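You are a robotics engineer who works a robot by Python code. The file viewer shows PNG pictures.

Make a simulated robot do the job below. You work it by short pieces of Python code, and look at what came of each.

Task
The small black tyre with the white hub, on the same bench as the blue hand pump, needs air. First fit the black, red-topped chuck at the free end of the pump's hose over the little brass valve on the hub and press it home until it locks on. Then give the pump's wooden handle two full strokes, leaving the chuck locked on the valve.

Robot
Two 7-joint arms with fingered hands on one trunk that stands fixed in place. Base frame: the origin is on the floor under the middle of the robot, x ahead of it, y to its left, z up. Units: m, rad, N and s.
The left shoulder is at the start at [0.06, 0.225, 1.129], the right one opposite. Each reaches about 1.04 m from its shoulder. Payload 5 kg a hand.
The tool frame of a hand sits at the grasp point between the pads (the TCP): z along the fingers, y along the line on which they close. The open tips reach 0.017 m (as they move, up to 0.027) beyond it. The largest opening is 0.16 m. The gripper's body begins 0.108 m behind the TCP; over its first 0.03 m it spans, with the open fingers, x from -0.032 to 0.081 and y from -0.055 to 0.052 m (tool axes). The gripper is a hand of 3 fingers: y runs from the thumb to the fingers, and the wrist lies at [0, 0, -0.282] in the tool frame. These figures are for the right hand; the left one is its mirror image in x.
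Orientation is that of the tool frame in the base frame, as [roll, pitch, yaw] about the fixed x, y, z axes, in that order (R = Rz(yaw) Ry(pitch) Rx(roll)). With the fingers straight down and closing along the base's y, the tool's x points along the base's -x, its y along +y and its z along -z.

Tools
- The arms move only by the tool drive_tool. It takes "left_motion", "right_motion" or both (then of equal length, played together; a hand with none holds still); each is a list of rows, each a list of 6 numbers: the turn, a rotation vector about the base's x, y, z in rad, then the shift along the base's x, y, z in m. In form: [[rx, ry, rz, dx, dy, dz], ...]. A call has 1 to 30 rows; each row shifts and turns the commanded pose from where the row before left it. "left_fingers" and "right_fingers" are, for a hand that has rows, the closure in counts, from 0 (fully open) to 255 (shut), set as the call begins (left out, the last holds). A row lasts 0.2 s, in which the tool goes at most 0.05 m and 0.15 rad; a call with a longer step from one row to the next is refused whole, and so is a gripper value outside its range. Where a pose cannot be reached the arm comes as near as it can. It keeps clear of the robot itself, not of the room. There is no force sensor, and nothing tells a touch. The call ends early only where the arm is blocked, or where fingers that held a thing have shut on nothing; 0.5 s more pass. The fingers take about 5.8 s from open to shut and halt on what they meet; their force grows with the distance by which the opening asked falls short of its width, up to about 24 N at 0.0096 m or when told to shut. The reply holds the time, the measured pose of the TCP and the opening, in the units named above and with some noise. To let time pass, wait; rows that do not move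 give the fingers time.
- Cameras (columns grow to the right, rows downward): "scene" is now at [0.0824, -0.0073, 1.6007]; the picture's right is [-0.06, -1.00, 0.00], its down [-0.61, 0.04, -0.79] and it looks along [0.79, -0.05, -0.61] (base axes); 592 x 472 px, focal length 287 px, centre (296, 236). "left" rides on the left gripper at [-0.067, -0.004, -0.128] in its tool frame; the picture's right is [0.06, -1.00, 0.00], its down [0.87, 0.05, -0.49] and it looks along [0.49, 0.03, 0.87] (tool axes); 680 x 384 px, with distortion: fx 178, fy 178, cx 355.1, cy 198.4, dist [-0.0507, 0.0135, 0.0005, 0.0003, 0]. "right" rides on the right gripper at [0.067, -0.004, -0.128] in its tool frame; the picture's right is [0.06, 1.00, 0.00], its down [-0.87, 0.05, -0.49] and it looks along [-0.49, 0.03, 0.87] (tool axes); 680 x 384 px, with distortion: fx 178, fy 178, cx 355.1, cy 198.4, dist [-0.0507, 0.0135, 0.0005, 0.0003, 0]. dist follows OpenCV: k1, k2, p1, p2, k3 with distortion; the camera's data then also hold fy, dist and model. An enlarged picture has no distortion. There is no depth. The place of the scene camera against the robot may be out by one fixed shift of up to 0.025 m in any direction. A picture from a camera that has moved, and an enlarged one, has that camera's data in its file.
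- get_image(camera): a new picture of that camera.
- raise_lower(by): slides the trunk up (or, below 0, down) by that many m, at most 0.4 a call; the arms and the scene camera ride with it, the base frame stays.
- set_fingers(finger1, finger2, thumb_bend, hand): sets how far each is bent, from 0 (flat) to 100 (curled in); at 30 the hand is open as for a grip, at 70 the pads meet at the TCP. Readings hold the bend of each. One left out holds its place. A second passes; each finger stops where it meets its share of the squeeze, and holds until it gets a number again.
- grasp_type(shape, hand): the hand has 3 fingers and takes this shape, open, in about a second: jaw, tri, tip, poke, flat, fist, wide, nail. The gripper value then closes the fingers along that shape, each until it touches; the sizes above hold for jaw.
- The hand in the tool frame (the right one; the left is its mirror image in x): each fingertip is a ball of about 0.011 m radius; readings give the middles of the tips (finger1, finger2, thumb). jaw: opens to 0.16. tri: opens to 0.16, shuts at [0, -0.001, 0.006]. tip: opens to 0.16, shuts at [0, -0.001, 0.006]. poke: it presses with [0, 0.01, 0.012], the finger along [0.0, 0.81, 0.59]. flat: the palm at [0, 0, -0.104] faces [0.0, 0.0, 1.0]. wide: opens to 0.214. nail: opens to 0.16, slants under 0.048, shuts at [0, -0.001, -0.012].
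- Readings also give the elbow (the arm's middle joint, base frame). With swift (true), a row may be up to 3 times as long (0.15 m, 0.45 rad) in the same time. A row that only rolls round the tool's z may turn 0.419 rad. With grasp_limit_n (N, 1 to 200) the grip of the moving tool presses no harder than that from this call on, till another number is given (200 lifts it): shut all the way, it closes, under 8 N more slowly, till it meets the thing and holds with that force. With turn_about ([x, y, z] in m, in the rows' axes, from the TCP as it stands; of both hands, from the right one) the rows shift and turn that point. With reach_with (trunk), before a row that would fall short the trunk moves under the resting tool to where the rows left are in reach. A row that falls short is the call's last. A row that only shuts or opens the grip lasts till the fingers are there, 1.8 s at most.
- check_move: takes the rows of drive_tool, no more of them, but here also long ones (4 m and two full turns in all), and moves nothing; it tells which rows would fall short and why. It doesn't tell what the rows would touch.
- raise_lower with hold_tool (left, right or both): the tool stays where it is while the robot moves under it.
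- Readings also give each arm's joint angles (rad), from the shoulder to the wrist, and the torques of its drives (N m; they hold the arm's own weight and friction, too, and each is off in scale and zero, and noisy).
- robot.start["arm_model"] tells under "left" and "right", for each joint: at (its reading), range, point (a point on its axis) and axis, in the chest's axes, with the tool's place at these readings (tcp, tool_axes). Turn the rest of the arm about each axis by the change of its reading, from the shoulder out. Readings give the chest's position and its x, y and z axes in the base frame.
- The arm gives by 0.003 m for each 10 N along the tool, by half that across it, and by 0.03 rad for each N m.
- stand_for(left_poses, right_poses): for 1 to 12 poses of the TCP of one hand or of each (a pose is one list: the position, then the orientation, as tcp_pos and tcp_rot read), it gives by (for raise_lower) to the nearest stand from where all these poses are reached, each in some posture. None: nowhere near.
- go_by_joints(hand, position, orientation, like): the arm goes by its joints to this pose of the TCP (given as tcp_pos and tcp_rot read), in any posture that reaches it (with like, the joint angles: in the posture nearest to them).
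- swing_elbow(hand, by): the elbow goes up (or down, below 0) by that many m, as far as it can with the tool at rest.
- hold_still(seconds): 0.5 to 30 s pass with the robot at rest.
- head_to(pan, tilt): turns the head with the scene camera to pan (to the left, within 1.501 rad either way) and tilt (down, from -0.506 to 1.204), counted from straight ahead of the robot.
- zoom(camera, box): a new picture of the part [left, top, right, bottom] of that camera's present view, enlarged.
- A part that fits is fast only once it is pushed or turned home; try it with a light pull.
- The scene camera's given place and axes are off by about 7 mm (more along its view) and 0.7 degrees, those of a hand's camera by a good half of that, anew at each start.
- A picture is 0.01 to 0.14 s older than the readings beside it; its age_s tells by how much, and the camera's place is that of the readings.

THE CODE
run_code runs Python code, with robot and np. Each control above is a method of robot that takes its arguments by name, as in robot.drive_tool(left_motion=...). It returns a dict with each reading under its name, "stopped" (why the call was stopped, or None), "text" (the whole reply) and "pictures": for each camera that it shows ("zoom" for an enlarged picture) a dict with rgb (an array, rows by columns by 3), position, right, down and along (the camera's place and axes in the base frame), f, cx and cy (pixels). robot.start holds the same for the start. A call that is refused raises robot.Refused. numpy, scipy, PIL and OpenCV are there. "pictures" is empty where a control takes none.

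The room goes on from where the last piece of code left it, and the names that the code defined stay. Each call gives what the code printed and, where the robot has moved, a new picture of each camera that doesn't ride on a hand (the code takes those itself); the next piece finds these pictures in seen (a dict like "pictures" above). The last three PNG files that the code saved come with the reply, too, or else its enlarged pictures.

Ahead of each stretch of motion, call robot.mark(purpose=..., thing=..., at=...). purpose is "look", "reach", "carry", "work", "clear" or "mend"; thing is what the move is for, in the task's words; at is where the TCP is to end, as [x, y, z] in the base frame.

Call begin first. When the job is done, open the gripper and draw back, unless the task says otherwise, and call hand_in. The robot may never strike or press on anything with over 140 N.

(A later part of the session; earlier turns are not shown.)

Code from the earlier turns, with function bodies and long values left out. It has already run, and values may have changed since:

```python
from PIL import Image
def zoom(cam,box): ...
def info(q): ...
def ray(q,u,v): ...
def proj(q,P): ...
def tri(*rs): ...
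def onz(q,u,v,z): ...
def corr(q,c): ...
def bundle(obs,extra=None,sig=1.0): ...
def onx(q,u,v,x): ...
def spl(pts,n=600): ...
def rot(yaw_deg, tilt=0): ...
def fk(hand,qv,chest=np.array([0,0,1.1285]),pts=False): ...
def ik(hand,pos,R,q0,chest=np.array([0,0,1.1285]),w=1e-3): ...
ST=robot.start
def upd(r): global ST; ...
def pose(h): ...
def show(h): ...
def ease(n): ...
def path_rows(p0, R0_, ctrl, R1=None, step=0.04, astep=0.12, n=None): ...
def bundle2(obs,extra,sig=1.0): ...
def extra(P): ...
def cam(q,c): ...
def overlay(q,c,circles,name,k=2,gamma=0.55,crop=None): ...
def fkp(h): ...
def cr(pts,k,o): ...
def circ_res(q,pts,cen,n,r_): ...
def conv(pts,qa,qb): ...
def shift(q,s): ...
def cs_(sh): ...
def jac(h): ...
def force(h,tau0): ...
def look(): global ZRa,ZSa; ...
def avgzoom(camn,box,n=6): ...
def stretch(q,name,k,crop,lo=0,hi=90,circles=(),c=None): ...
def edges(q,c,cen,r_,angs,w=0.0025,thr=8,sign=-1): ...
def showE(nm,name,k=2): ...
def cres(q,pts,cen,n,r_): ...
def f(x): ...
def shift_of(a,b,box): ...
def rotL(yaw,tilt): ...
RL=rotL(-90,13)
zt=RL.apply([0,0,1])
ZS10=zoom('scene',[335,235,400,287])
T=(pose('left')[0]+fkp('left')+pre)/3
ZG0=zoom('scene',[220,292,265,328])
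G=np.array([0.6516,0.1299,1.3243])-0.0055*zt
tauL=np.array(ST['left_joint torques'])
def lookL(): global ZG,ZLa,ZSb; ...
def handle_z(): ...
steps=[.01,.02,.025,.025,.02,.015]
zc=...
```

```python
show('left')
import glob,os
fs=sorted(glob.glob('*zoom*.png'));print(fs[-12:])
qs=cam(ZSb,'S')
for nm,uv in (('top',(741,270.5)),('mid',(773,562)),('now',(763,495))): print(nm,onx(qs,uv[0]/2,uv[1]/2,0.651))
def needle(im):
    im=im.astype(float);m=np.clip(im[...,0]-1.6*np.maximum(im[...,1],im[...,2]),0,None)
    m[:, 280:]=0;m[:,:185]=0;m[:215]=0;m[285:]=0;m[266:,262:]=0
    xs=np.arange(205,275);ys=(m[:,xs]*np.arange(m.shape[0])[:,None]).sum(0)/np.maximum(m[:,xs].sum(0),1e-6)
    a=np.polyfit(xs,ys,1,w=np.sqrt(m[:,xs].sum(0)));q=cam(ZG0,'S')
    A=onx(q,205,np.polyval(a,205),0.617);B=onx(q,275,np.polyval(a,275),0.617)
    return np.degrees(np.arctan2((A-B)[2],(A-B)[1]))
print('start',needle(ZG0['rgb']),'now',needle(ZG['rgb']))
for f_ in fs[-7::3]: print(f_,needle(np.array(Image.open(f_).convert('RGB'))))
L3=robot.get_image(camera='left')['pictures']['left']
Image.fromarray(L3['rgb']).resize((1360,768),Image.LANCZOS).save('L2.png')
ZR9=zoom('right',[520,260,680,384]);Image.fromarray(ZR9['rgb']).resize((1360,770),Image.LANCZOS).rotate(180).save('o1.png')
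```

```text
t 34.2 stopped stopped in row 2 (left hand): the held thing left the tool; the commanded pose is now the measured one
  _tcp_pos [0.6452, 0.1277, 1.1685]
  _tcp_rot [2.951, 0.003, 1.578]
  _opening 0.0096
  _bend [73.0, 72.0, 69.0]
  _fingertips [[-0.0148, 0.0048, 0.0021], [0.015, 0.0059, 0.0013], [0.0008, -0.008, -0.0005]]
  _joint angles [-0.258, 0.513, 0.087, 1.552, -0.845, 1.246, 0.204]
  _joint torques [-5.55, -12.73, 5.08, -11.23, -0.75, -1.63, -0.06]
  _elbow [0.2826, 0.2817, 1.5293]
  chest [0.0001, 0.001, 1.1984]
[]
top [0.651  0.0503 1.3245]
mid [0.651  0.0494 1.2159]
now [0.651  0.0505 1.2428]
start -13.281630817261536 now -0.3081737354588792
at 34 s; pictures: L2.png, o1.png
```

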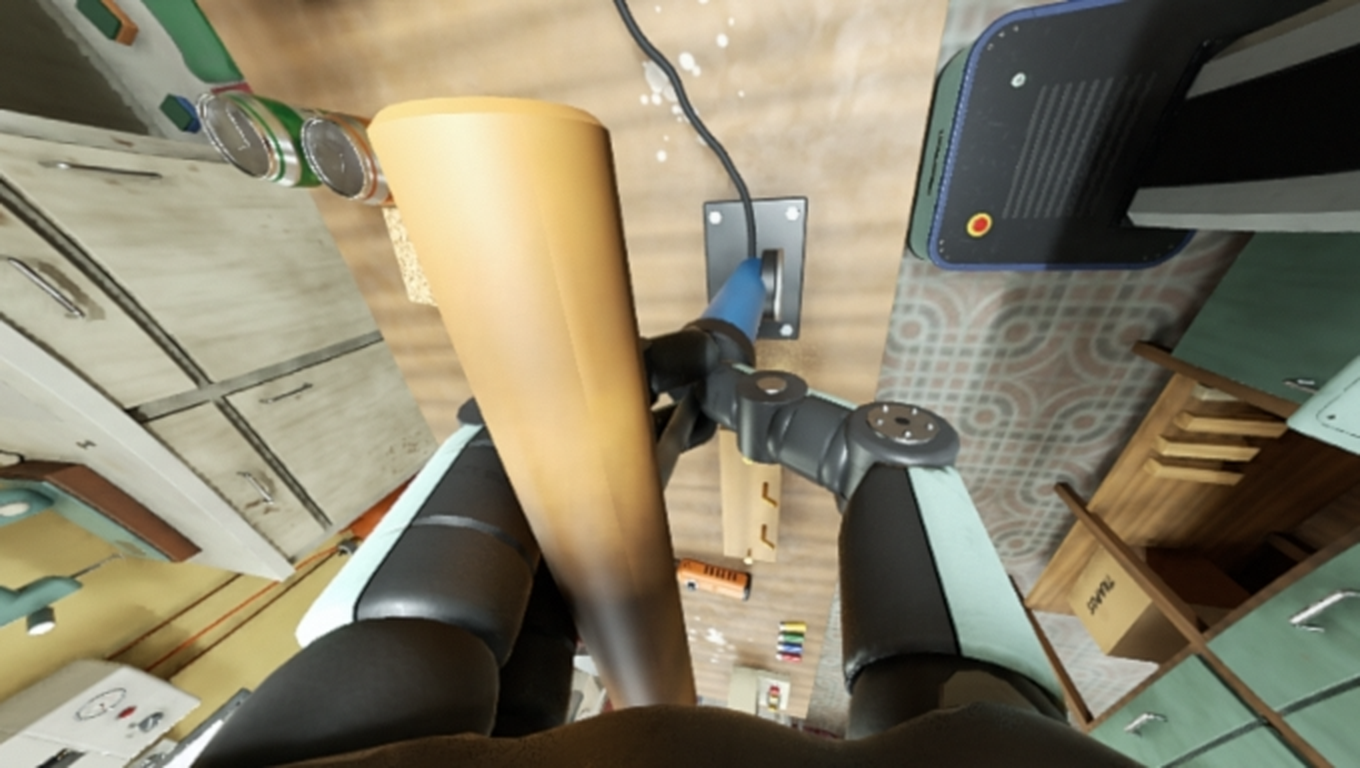

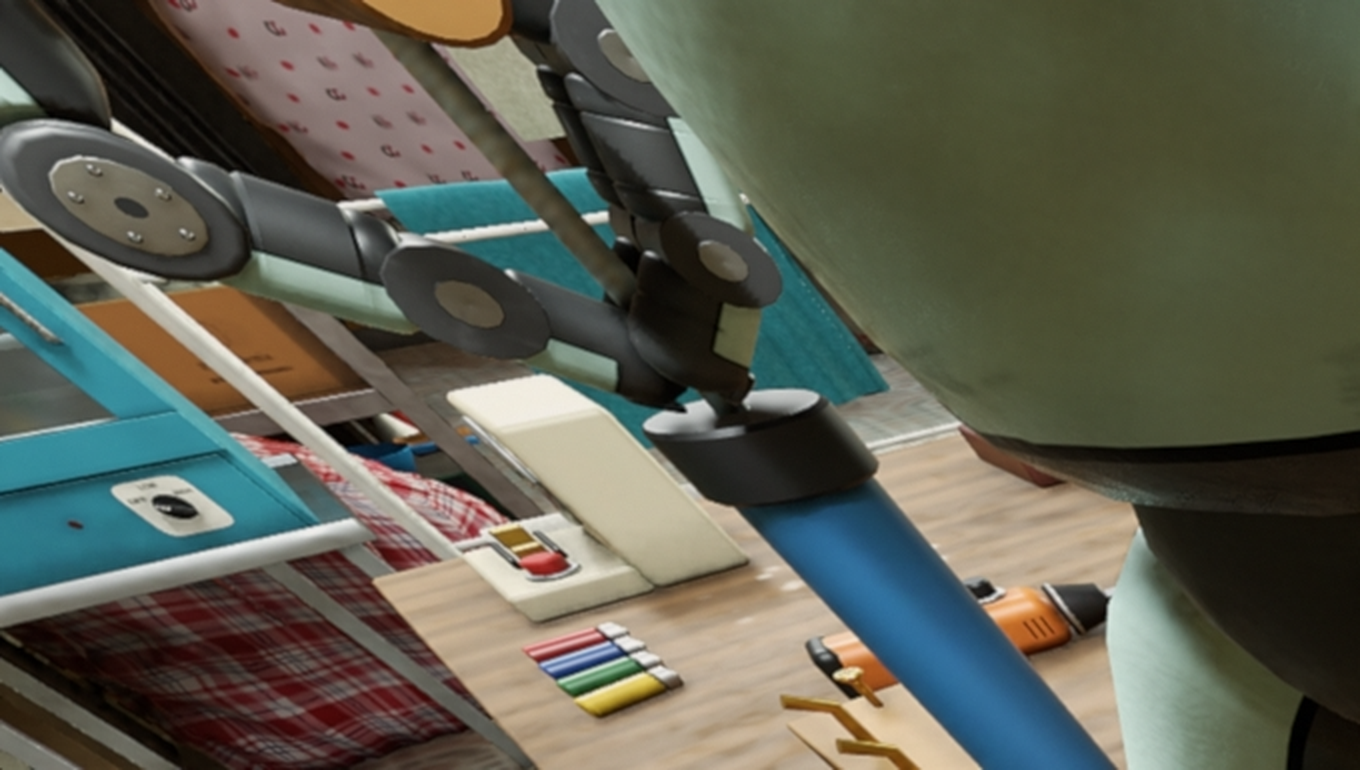

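```python
top_t=np.array([0.651,0.1295,1.243])
robot.mark(purpose='mend',thing="pump's wooden handle",at=[0.648,0.129,1.171])
upd(robot.drive_tool(left_motion=[[0,0,0,0,0,0.0005]]*4,left_fingers=100)); show('left')
p0=(pose('left')[0]+fkp('left'))/2;R_=pose('left')[1]
rows=path_rows(p0,R_,[top_t],rotL(-90,0),step=0.018)
c=robot.check_move(left_motion=rows+[[0,0,0,0,0,-0.18]]);print(len(rows),c['text'])
if 'every row' in c['text'] and ST['left_opening']>0.02:
    robot.mark(purpose='work',thing="pump's wooden handle, back up to the top",at=top_t.tolist())
    upd(robot.drive_tool(left_motion=rows)); show('left');print(fkp('left'))
lookL();print(needle(ZG['rgb']))
```

```text
t 37.4 stopped None
  _tcp_pos [0.6484, 0.1271, 1.1701]
  _tcp_rot [2.938, 0.005, 1.575]
  _opening 0.096
  _bend [47.0, 47.0, 45.0]
  _fingertips [[-0.0153, 0.0568, 0.0054], [0.0147, 0.0574, 0.0065], [0.0006, -0.0617, 0.0041]]
  _joint angles [-0.258, 0.51, 0.087, 1.557, -0.846, 1.23, 0.211]
  _joint torques [-5.6, -12.89, 6.12, -8.39, 0.61, 0.74, -0.01]
  _elbow [0.2804, 0.2843, 1.5325]
  chest [0.0004, 0.0005, 1.1983]
7 every row is in reach
left fingertips at the last pose, as now bent (base frame): [[0.707, 0.115, 1.055], [0.707, 0.145, 1.055], [0.589, 0.13, 1.055]]
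t 39.3 stopped None
  _tcp_pos [0.65, 0.128, 1.2404]
  _tcp_rot [3.139, -0.001, 1.571]
  _opening 0.0977
  _bend [46.0, 46.0, 46.0]
  _fingertips [[-0.0145, 0.0592, 0.0063], [0.0153, 0.0608, 0.0059], [0.0006, -0.0617, 0.0041]]
  _joint angles [-0.305, 0.634, 0.045, 1.134, -0.927, 1.813, -0.178]
  _joint torques [-6.79, -17.36, 5.32, -12.39, 0.05, 0.05, 0.0]
  _elbow [0.3164, 0.2512, 1.5108]
  chest [0.0004, 0.0005, 1.1983]
[0.6501 0.1282 1.2392]
0.29508547005919755
at 39 s; pictures: scene, o1.png, o2.png, o3.png
```

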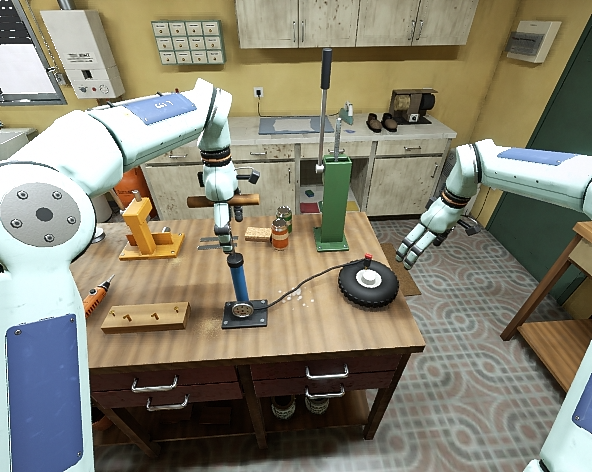

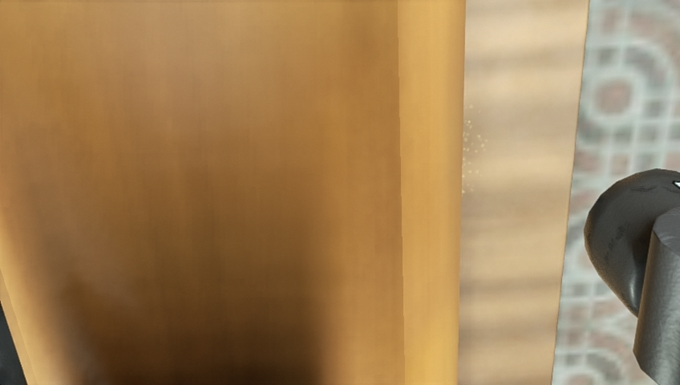

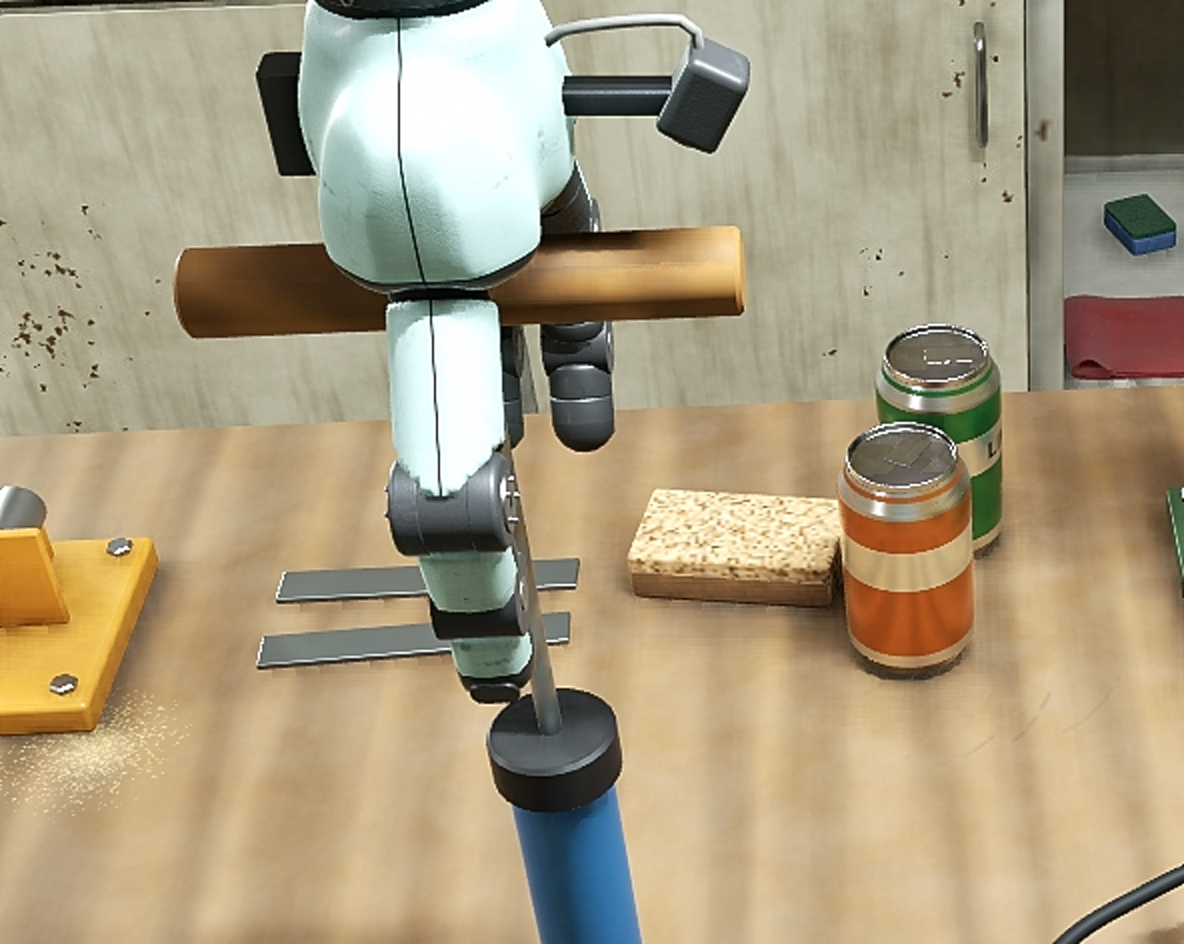

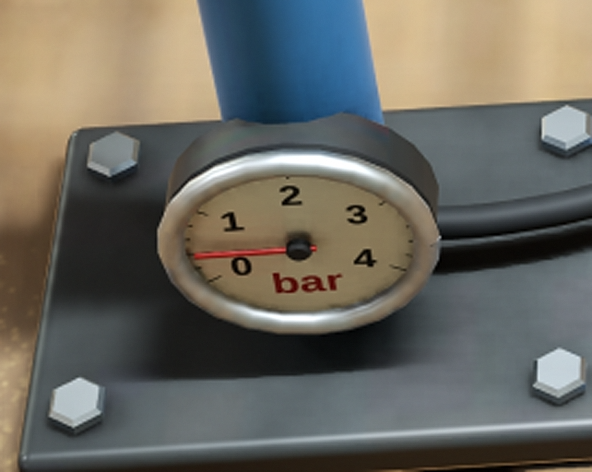

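```python
tauL2=np.array(ST['left_joint torques']);zc=1.240
robot.mark(purpose='work',thing="pump's wooden handle, second stroke down",at=[0.650,0.129,1.08])
steps=[.01,.02,.025,.025,.025,.022,.018,.013,.008,.004]
upd(robot.drive_tool(left_motion=[[0,0,0,0,0,-s] for s in steps]));zc-=sum(steps)
show('left');print('cmd',zc,'lag',fkp('left')[2]-zc,force('left',tauL2))
lookL();print(needle(ZG['rgb']))
ZR9=zoom('right',[520,260,680,384]);Image.fromarray(ZR9['rgb']).resize((1360,770),Image.LANCZOS).rotate(180).save('o1.png')
```

```text
t 41.6 stopped None
  _tcp_pos [0.6502, 0.1284, 1.078]
  _tcp_rot [3.137, -0.003, 1.569]
  _opening 0.0977
  _bend [46.0, 46.0, 46.0]
  _fingertips [[-0.0145, 0.0592, 0.0063], [0.0153, 0.0608, 0.0059], [0.0006, -0.0617, 0.0041]]
  _joint angles [-0.206, 0.71, 0.058, 1.443, -0.794, 1.314, 0.096]
  _joint torques [-4.34, -13.14, 2.51, -5.96, -0.13, 0.09, 0.03]
  _elbow [0.3434, 0.2633, 1.4796]
  chest [0.0001, 0.0, 1.1975]
cmd 1.07 lag 0.0067185202699904245 [-6.8333  3.2045 -7.7772]
13.18500574208612
at 42 s; pictures: scene, o2.png, o3.png, o1.png
```

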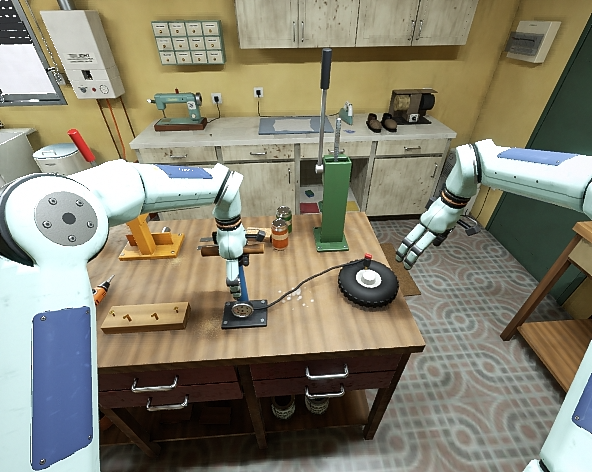

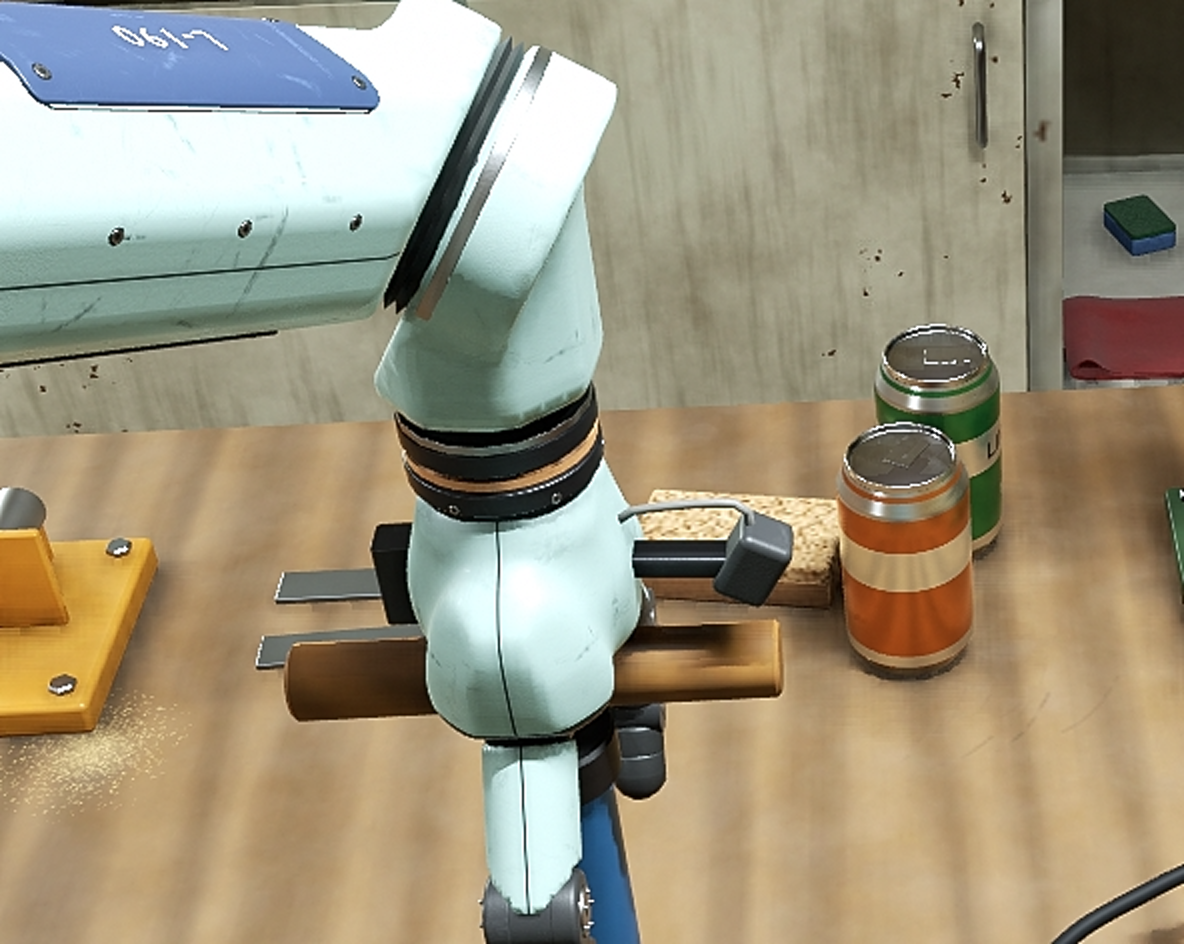

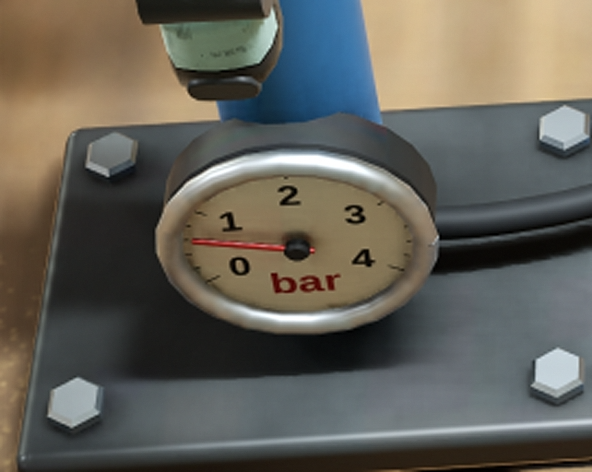

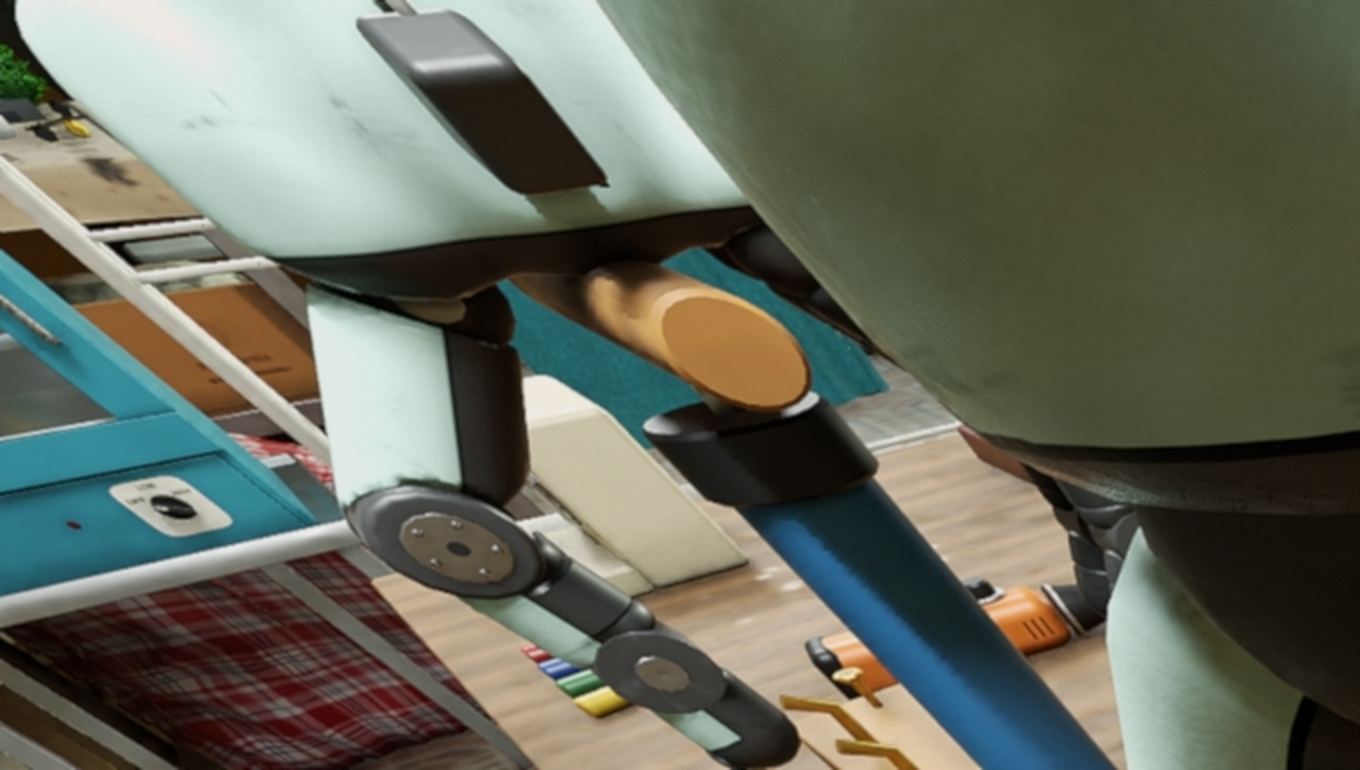

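```python
Zprev=ZSb;print(onx(cam(ZSb,'S'),390,329,0.651))
upd(robot.drive_tool(left_motion=[[0,0,0,0,0,-0.006]]*2));zc-=.012
show('left');print('cmd',zc,'lag',fkp('left')[2]-zc,force('left',tauL2))
lookL();print(needle(ZG['rgb']))
d_=shift_of(Zprev,ZSb,(138,335,190,365));print(d_,onx(cam(ZSb,'S'),390+d_[0][0],329+d_[0][1],0.651))
```

```text
[0.651  0.0496 1.1753]
t 42.3 stopped None
  _tcp_pos [0.6509, 0.1271, 1.0765]
  _tcp_rot [3.132, 0.001, 1.571]
  _opening 0.0977
  _bend [46.0, 46.0, 46.0]
  _fingertips [[-0.0145, 0.0592, 0.0063], [0.0153, 0.0608, 0.0059], [0.0006, -0.0617, 0.0041]]
  _joint angles [-0.204, 0.712, 0.058, 1.447, -0.791, 1.3, 0.101]
  _joint torques [-0.98, -2.46, -0.53, 2.5, 0.42, 0.75, -0.03]
  _elbow [0.3436, 0.2636, 1.4826]
  chest [-0.002, -0.0015, 1.1995]
cmd 1.058 lag 0.01797218913709986 [-12.4895   3.8711 -25.8277]
13.262016691919618
(array([1.17, 1.14]), 0.999) [0.651  0.0491 1.1744]
at 42 s; pictures: scene, o1.png, o2.png, o3.png
```

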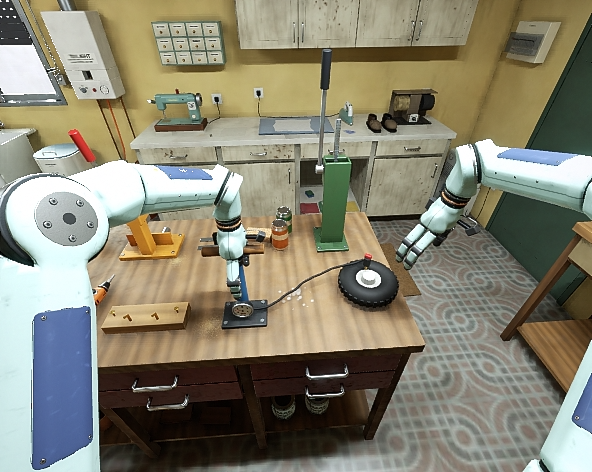

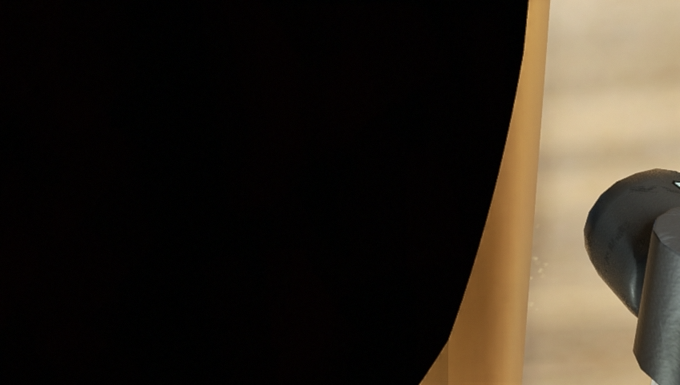

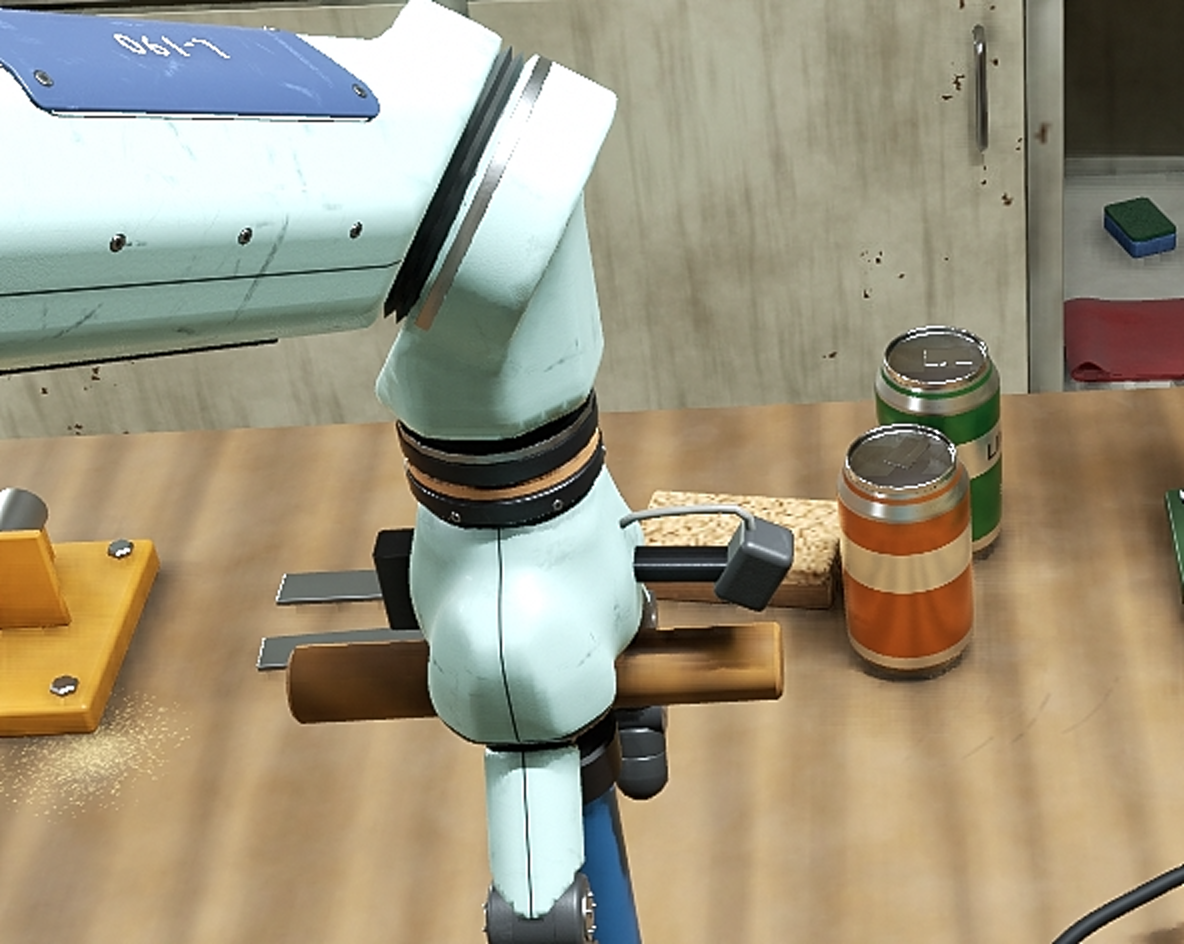

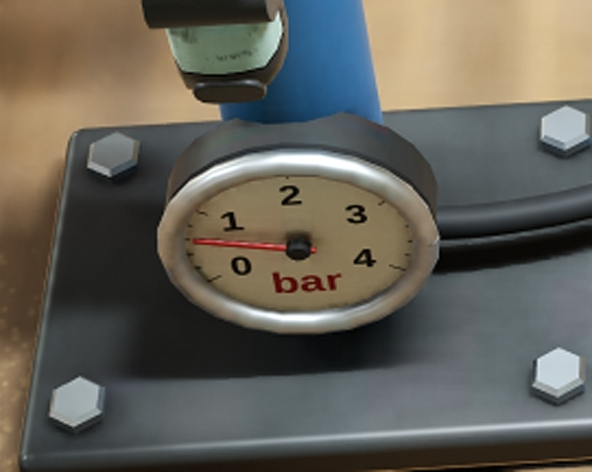

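```python
up=[.012,.02,.025,.025,.025,.025,.025,.025]
rows=[[0,0,0,0,0,s] for s in up]
tail=[(0,0,.03),(-.003,0,.033),(-.008,.003,.033),(-.014,.008,.03),(-.022,.014,.024),(-.026,.018,.015),(-.022,.016,.007),(-.012,.008,.002)]
for d in tail: rows.append([0,-np.radians(16)/8,0,*d])
endp=np.array([0.650,0.128,zc])+np.array(rows)[:,3:].sum(0);print(endp)
c=robot.check_move(left_motion=rows);print(c['text'])
if 'every row' in c['text']:
    robot.mark(purpose='clear',thing="pump's wooden handle",at=endp.tolist())
    upd(robot.drive_tool(left_motion=rows,left_fingers=0)); show('left')
    ZG=zoom('scene',[220,292,265,328]);print(needle(ZG['rgb']))
    ZE=zoom('scene',[170,150,420,345]);overlay(ZE,'S',[],'o1.png',2,gamma=1)
    ZS12=zoom('scene',[335,235,400,287]);overlay(ZS12,'S',[],'o2.png',1,gamma=.7)
    print('chuck',shift_of(ZS10,ZS12,(255,160,345,325)))
    ZR10=zoom('right',[335,175,405,230]);overlay(ZR10,'R',[],'o3.png',1,gamma=.7)
```

```text
[0.543 0.195 1.414]
every row is in reach
left fingertips at the last pose, as now bent (base frame): [[0.601, 0.182, 1.425], [0.602, 0.212, 1.426], [0.486, 0.197, 1.393]]
t 45.9 stopped None
  _tcp_pos [0.5423, 0.1961, 1.4128]
  _tcp_rot [2.856, -0.002, 1.568]
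  _opening 0.1601
  _bend [30.0, 30.0, 30.0]
  _fingertips [[-0.0147, 0.0903, 0.007], [0.015, 0.0908, 0.0063], [-0.0001, -0.0918, 0.0046]]
  _joint angles [-0.428, 0.141, 0.024, 1.388, -1.007, 1.812, -0.164]
  _joint torques [-3.94, -8.58, 5.31, -12.47, -0.22, -0.54, -0.02]
  _elbow [0.1481, 0.3227, 1.5766]
  chest [0.001, 0.0009, 1.1989]
12.985217575004722
chuck (array([0.13, 0.75]), 0.999)
at 46 s; pictures: scene, o1.png, o2.png, o3.png
```

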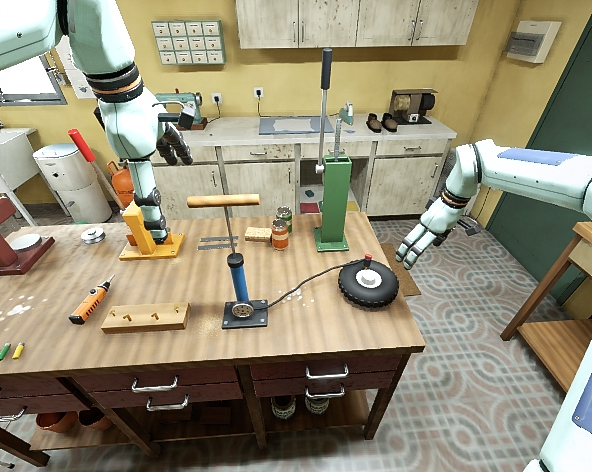

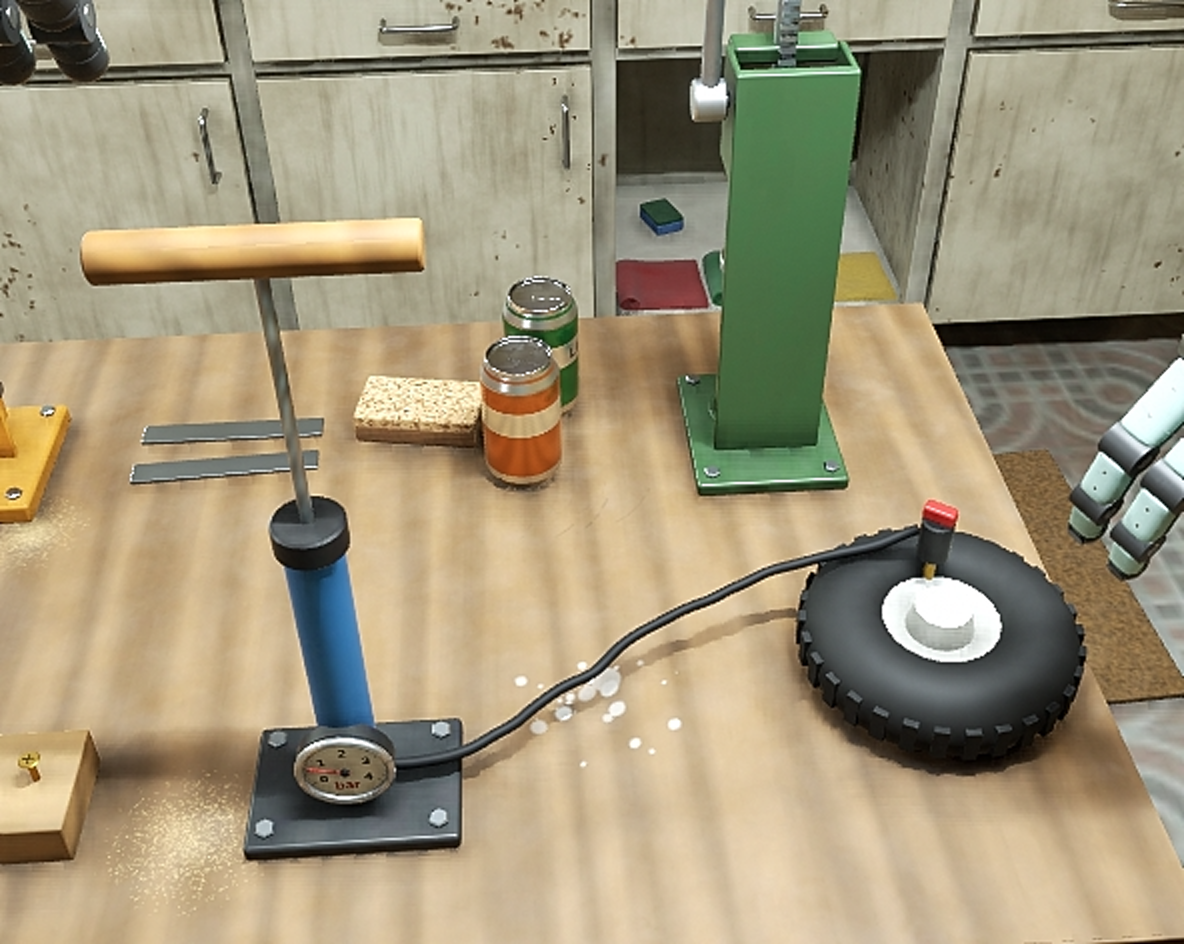

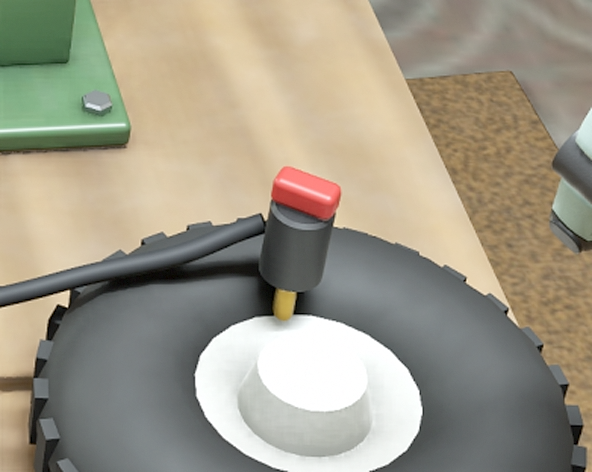

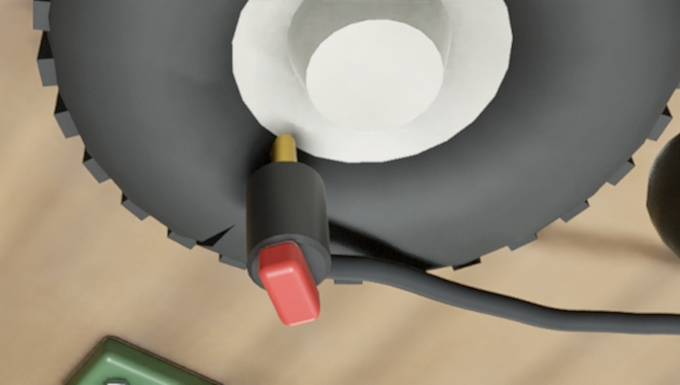

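Request:
hand_in()

```text
Handed in.
```

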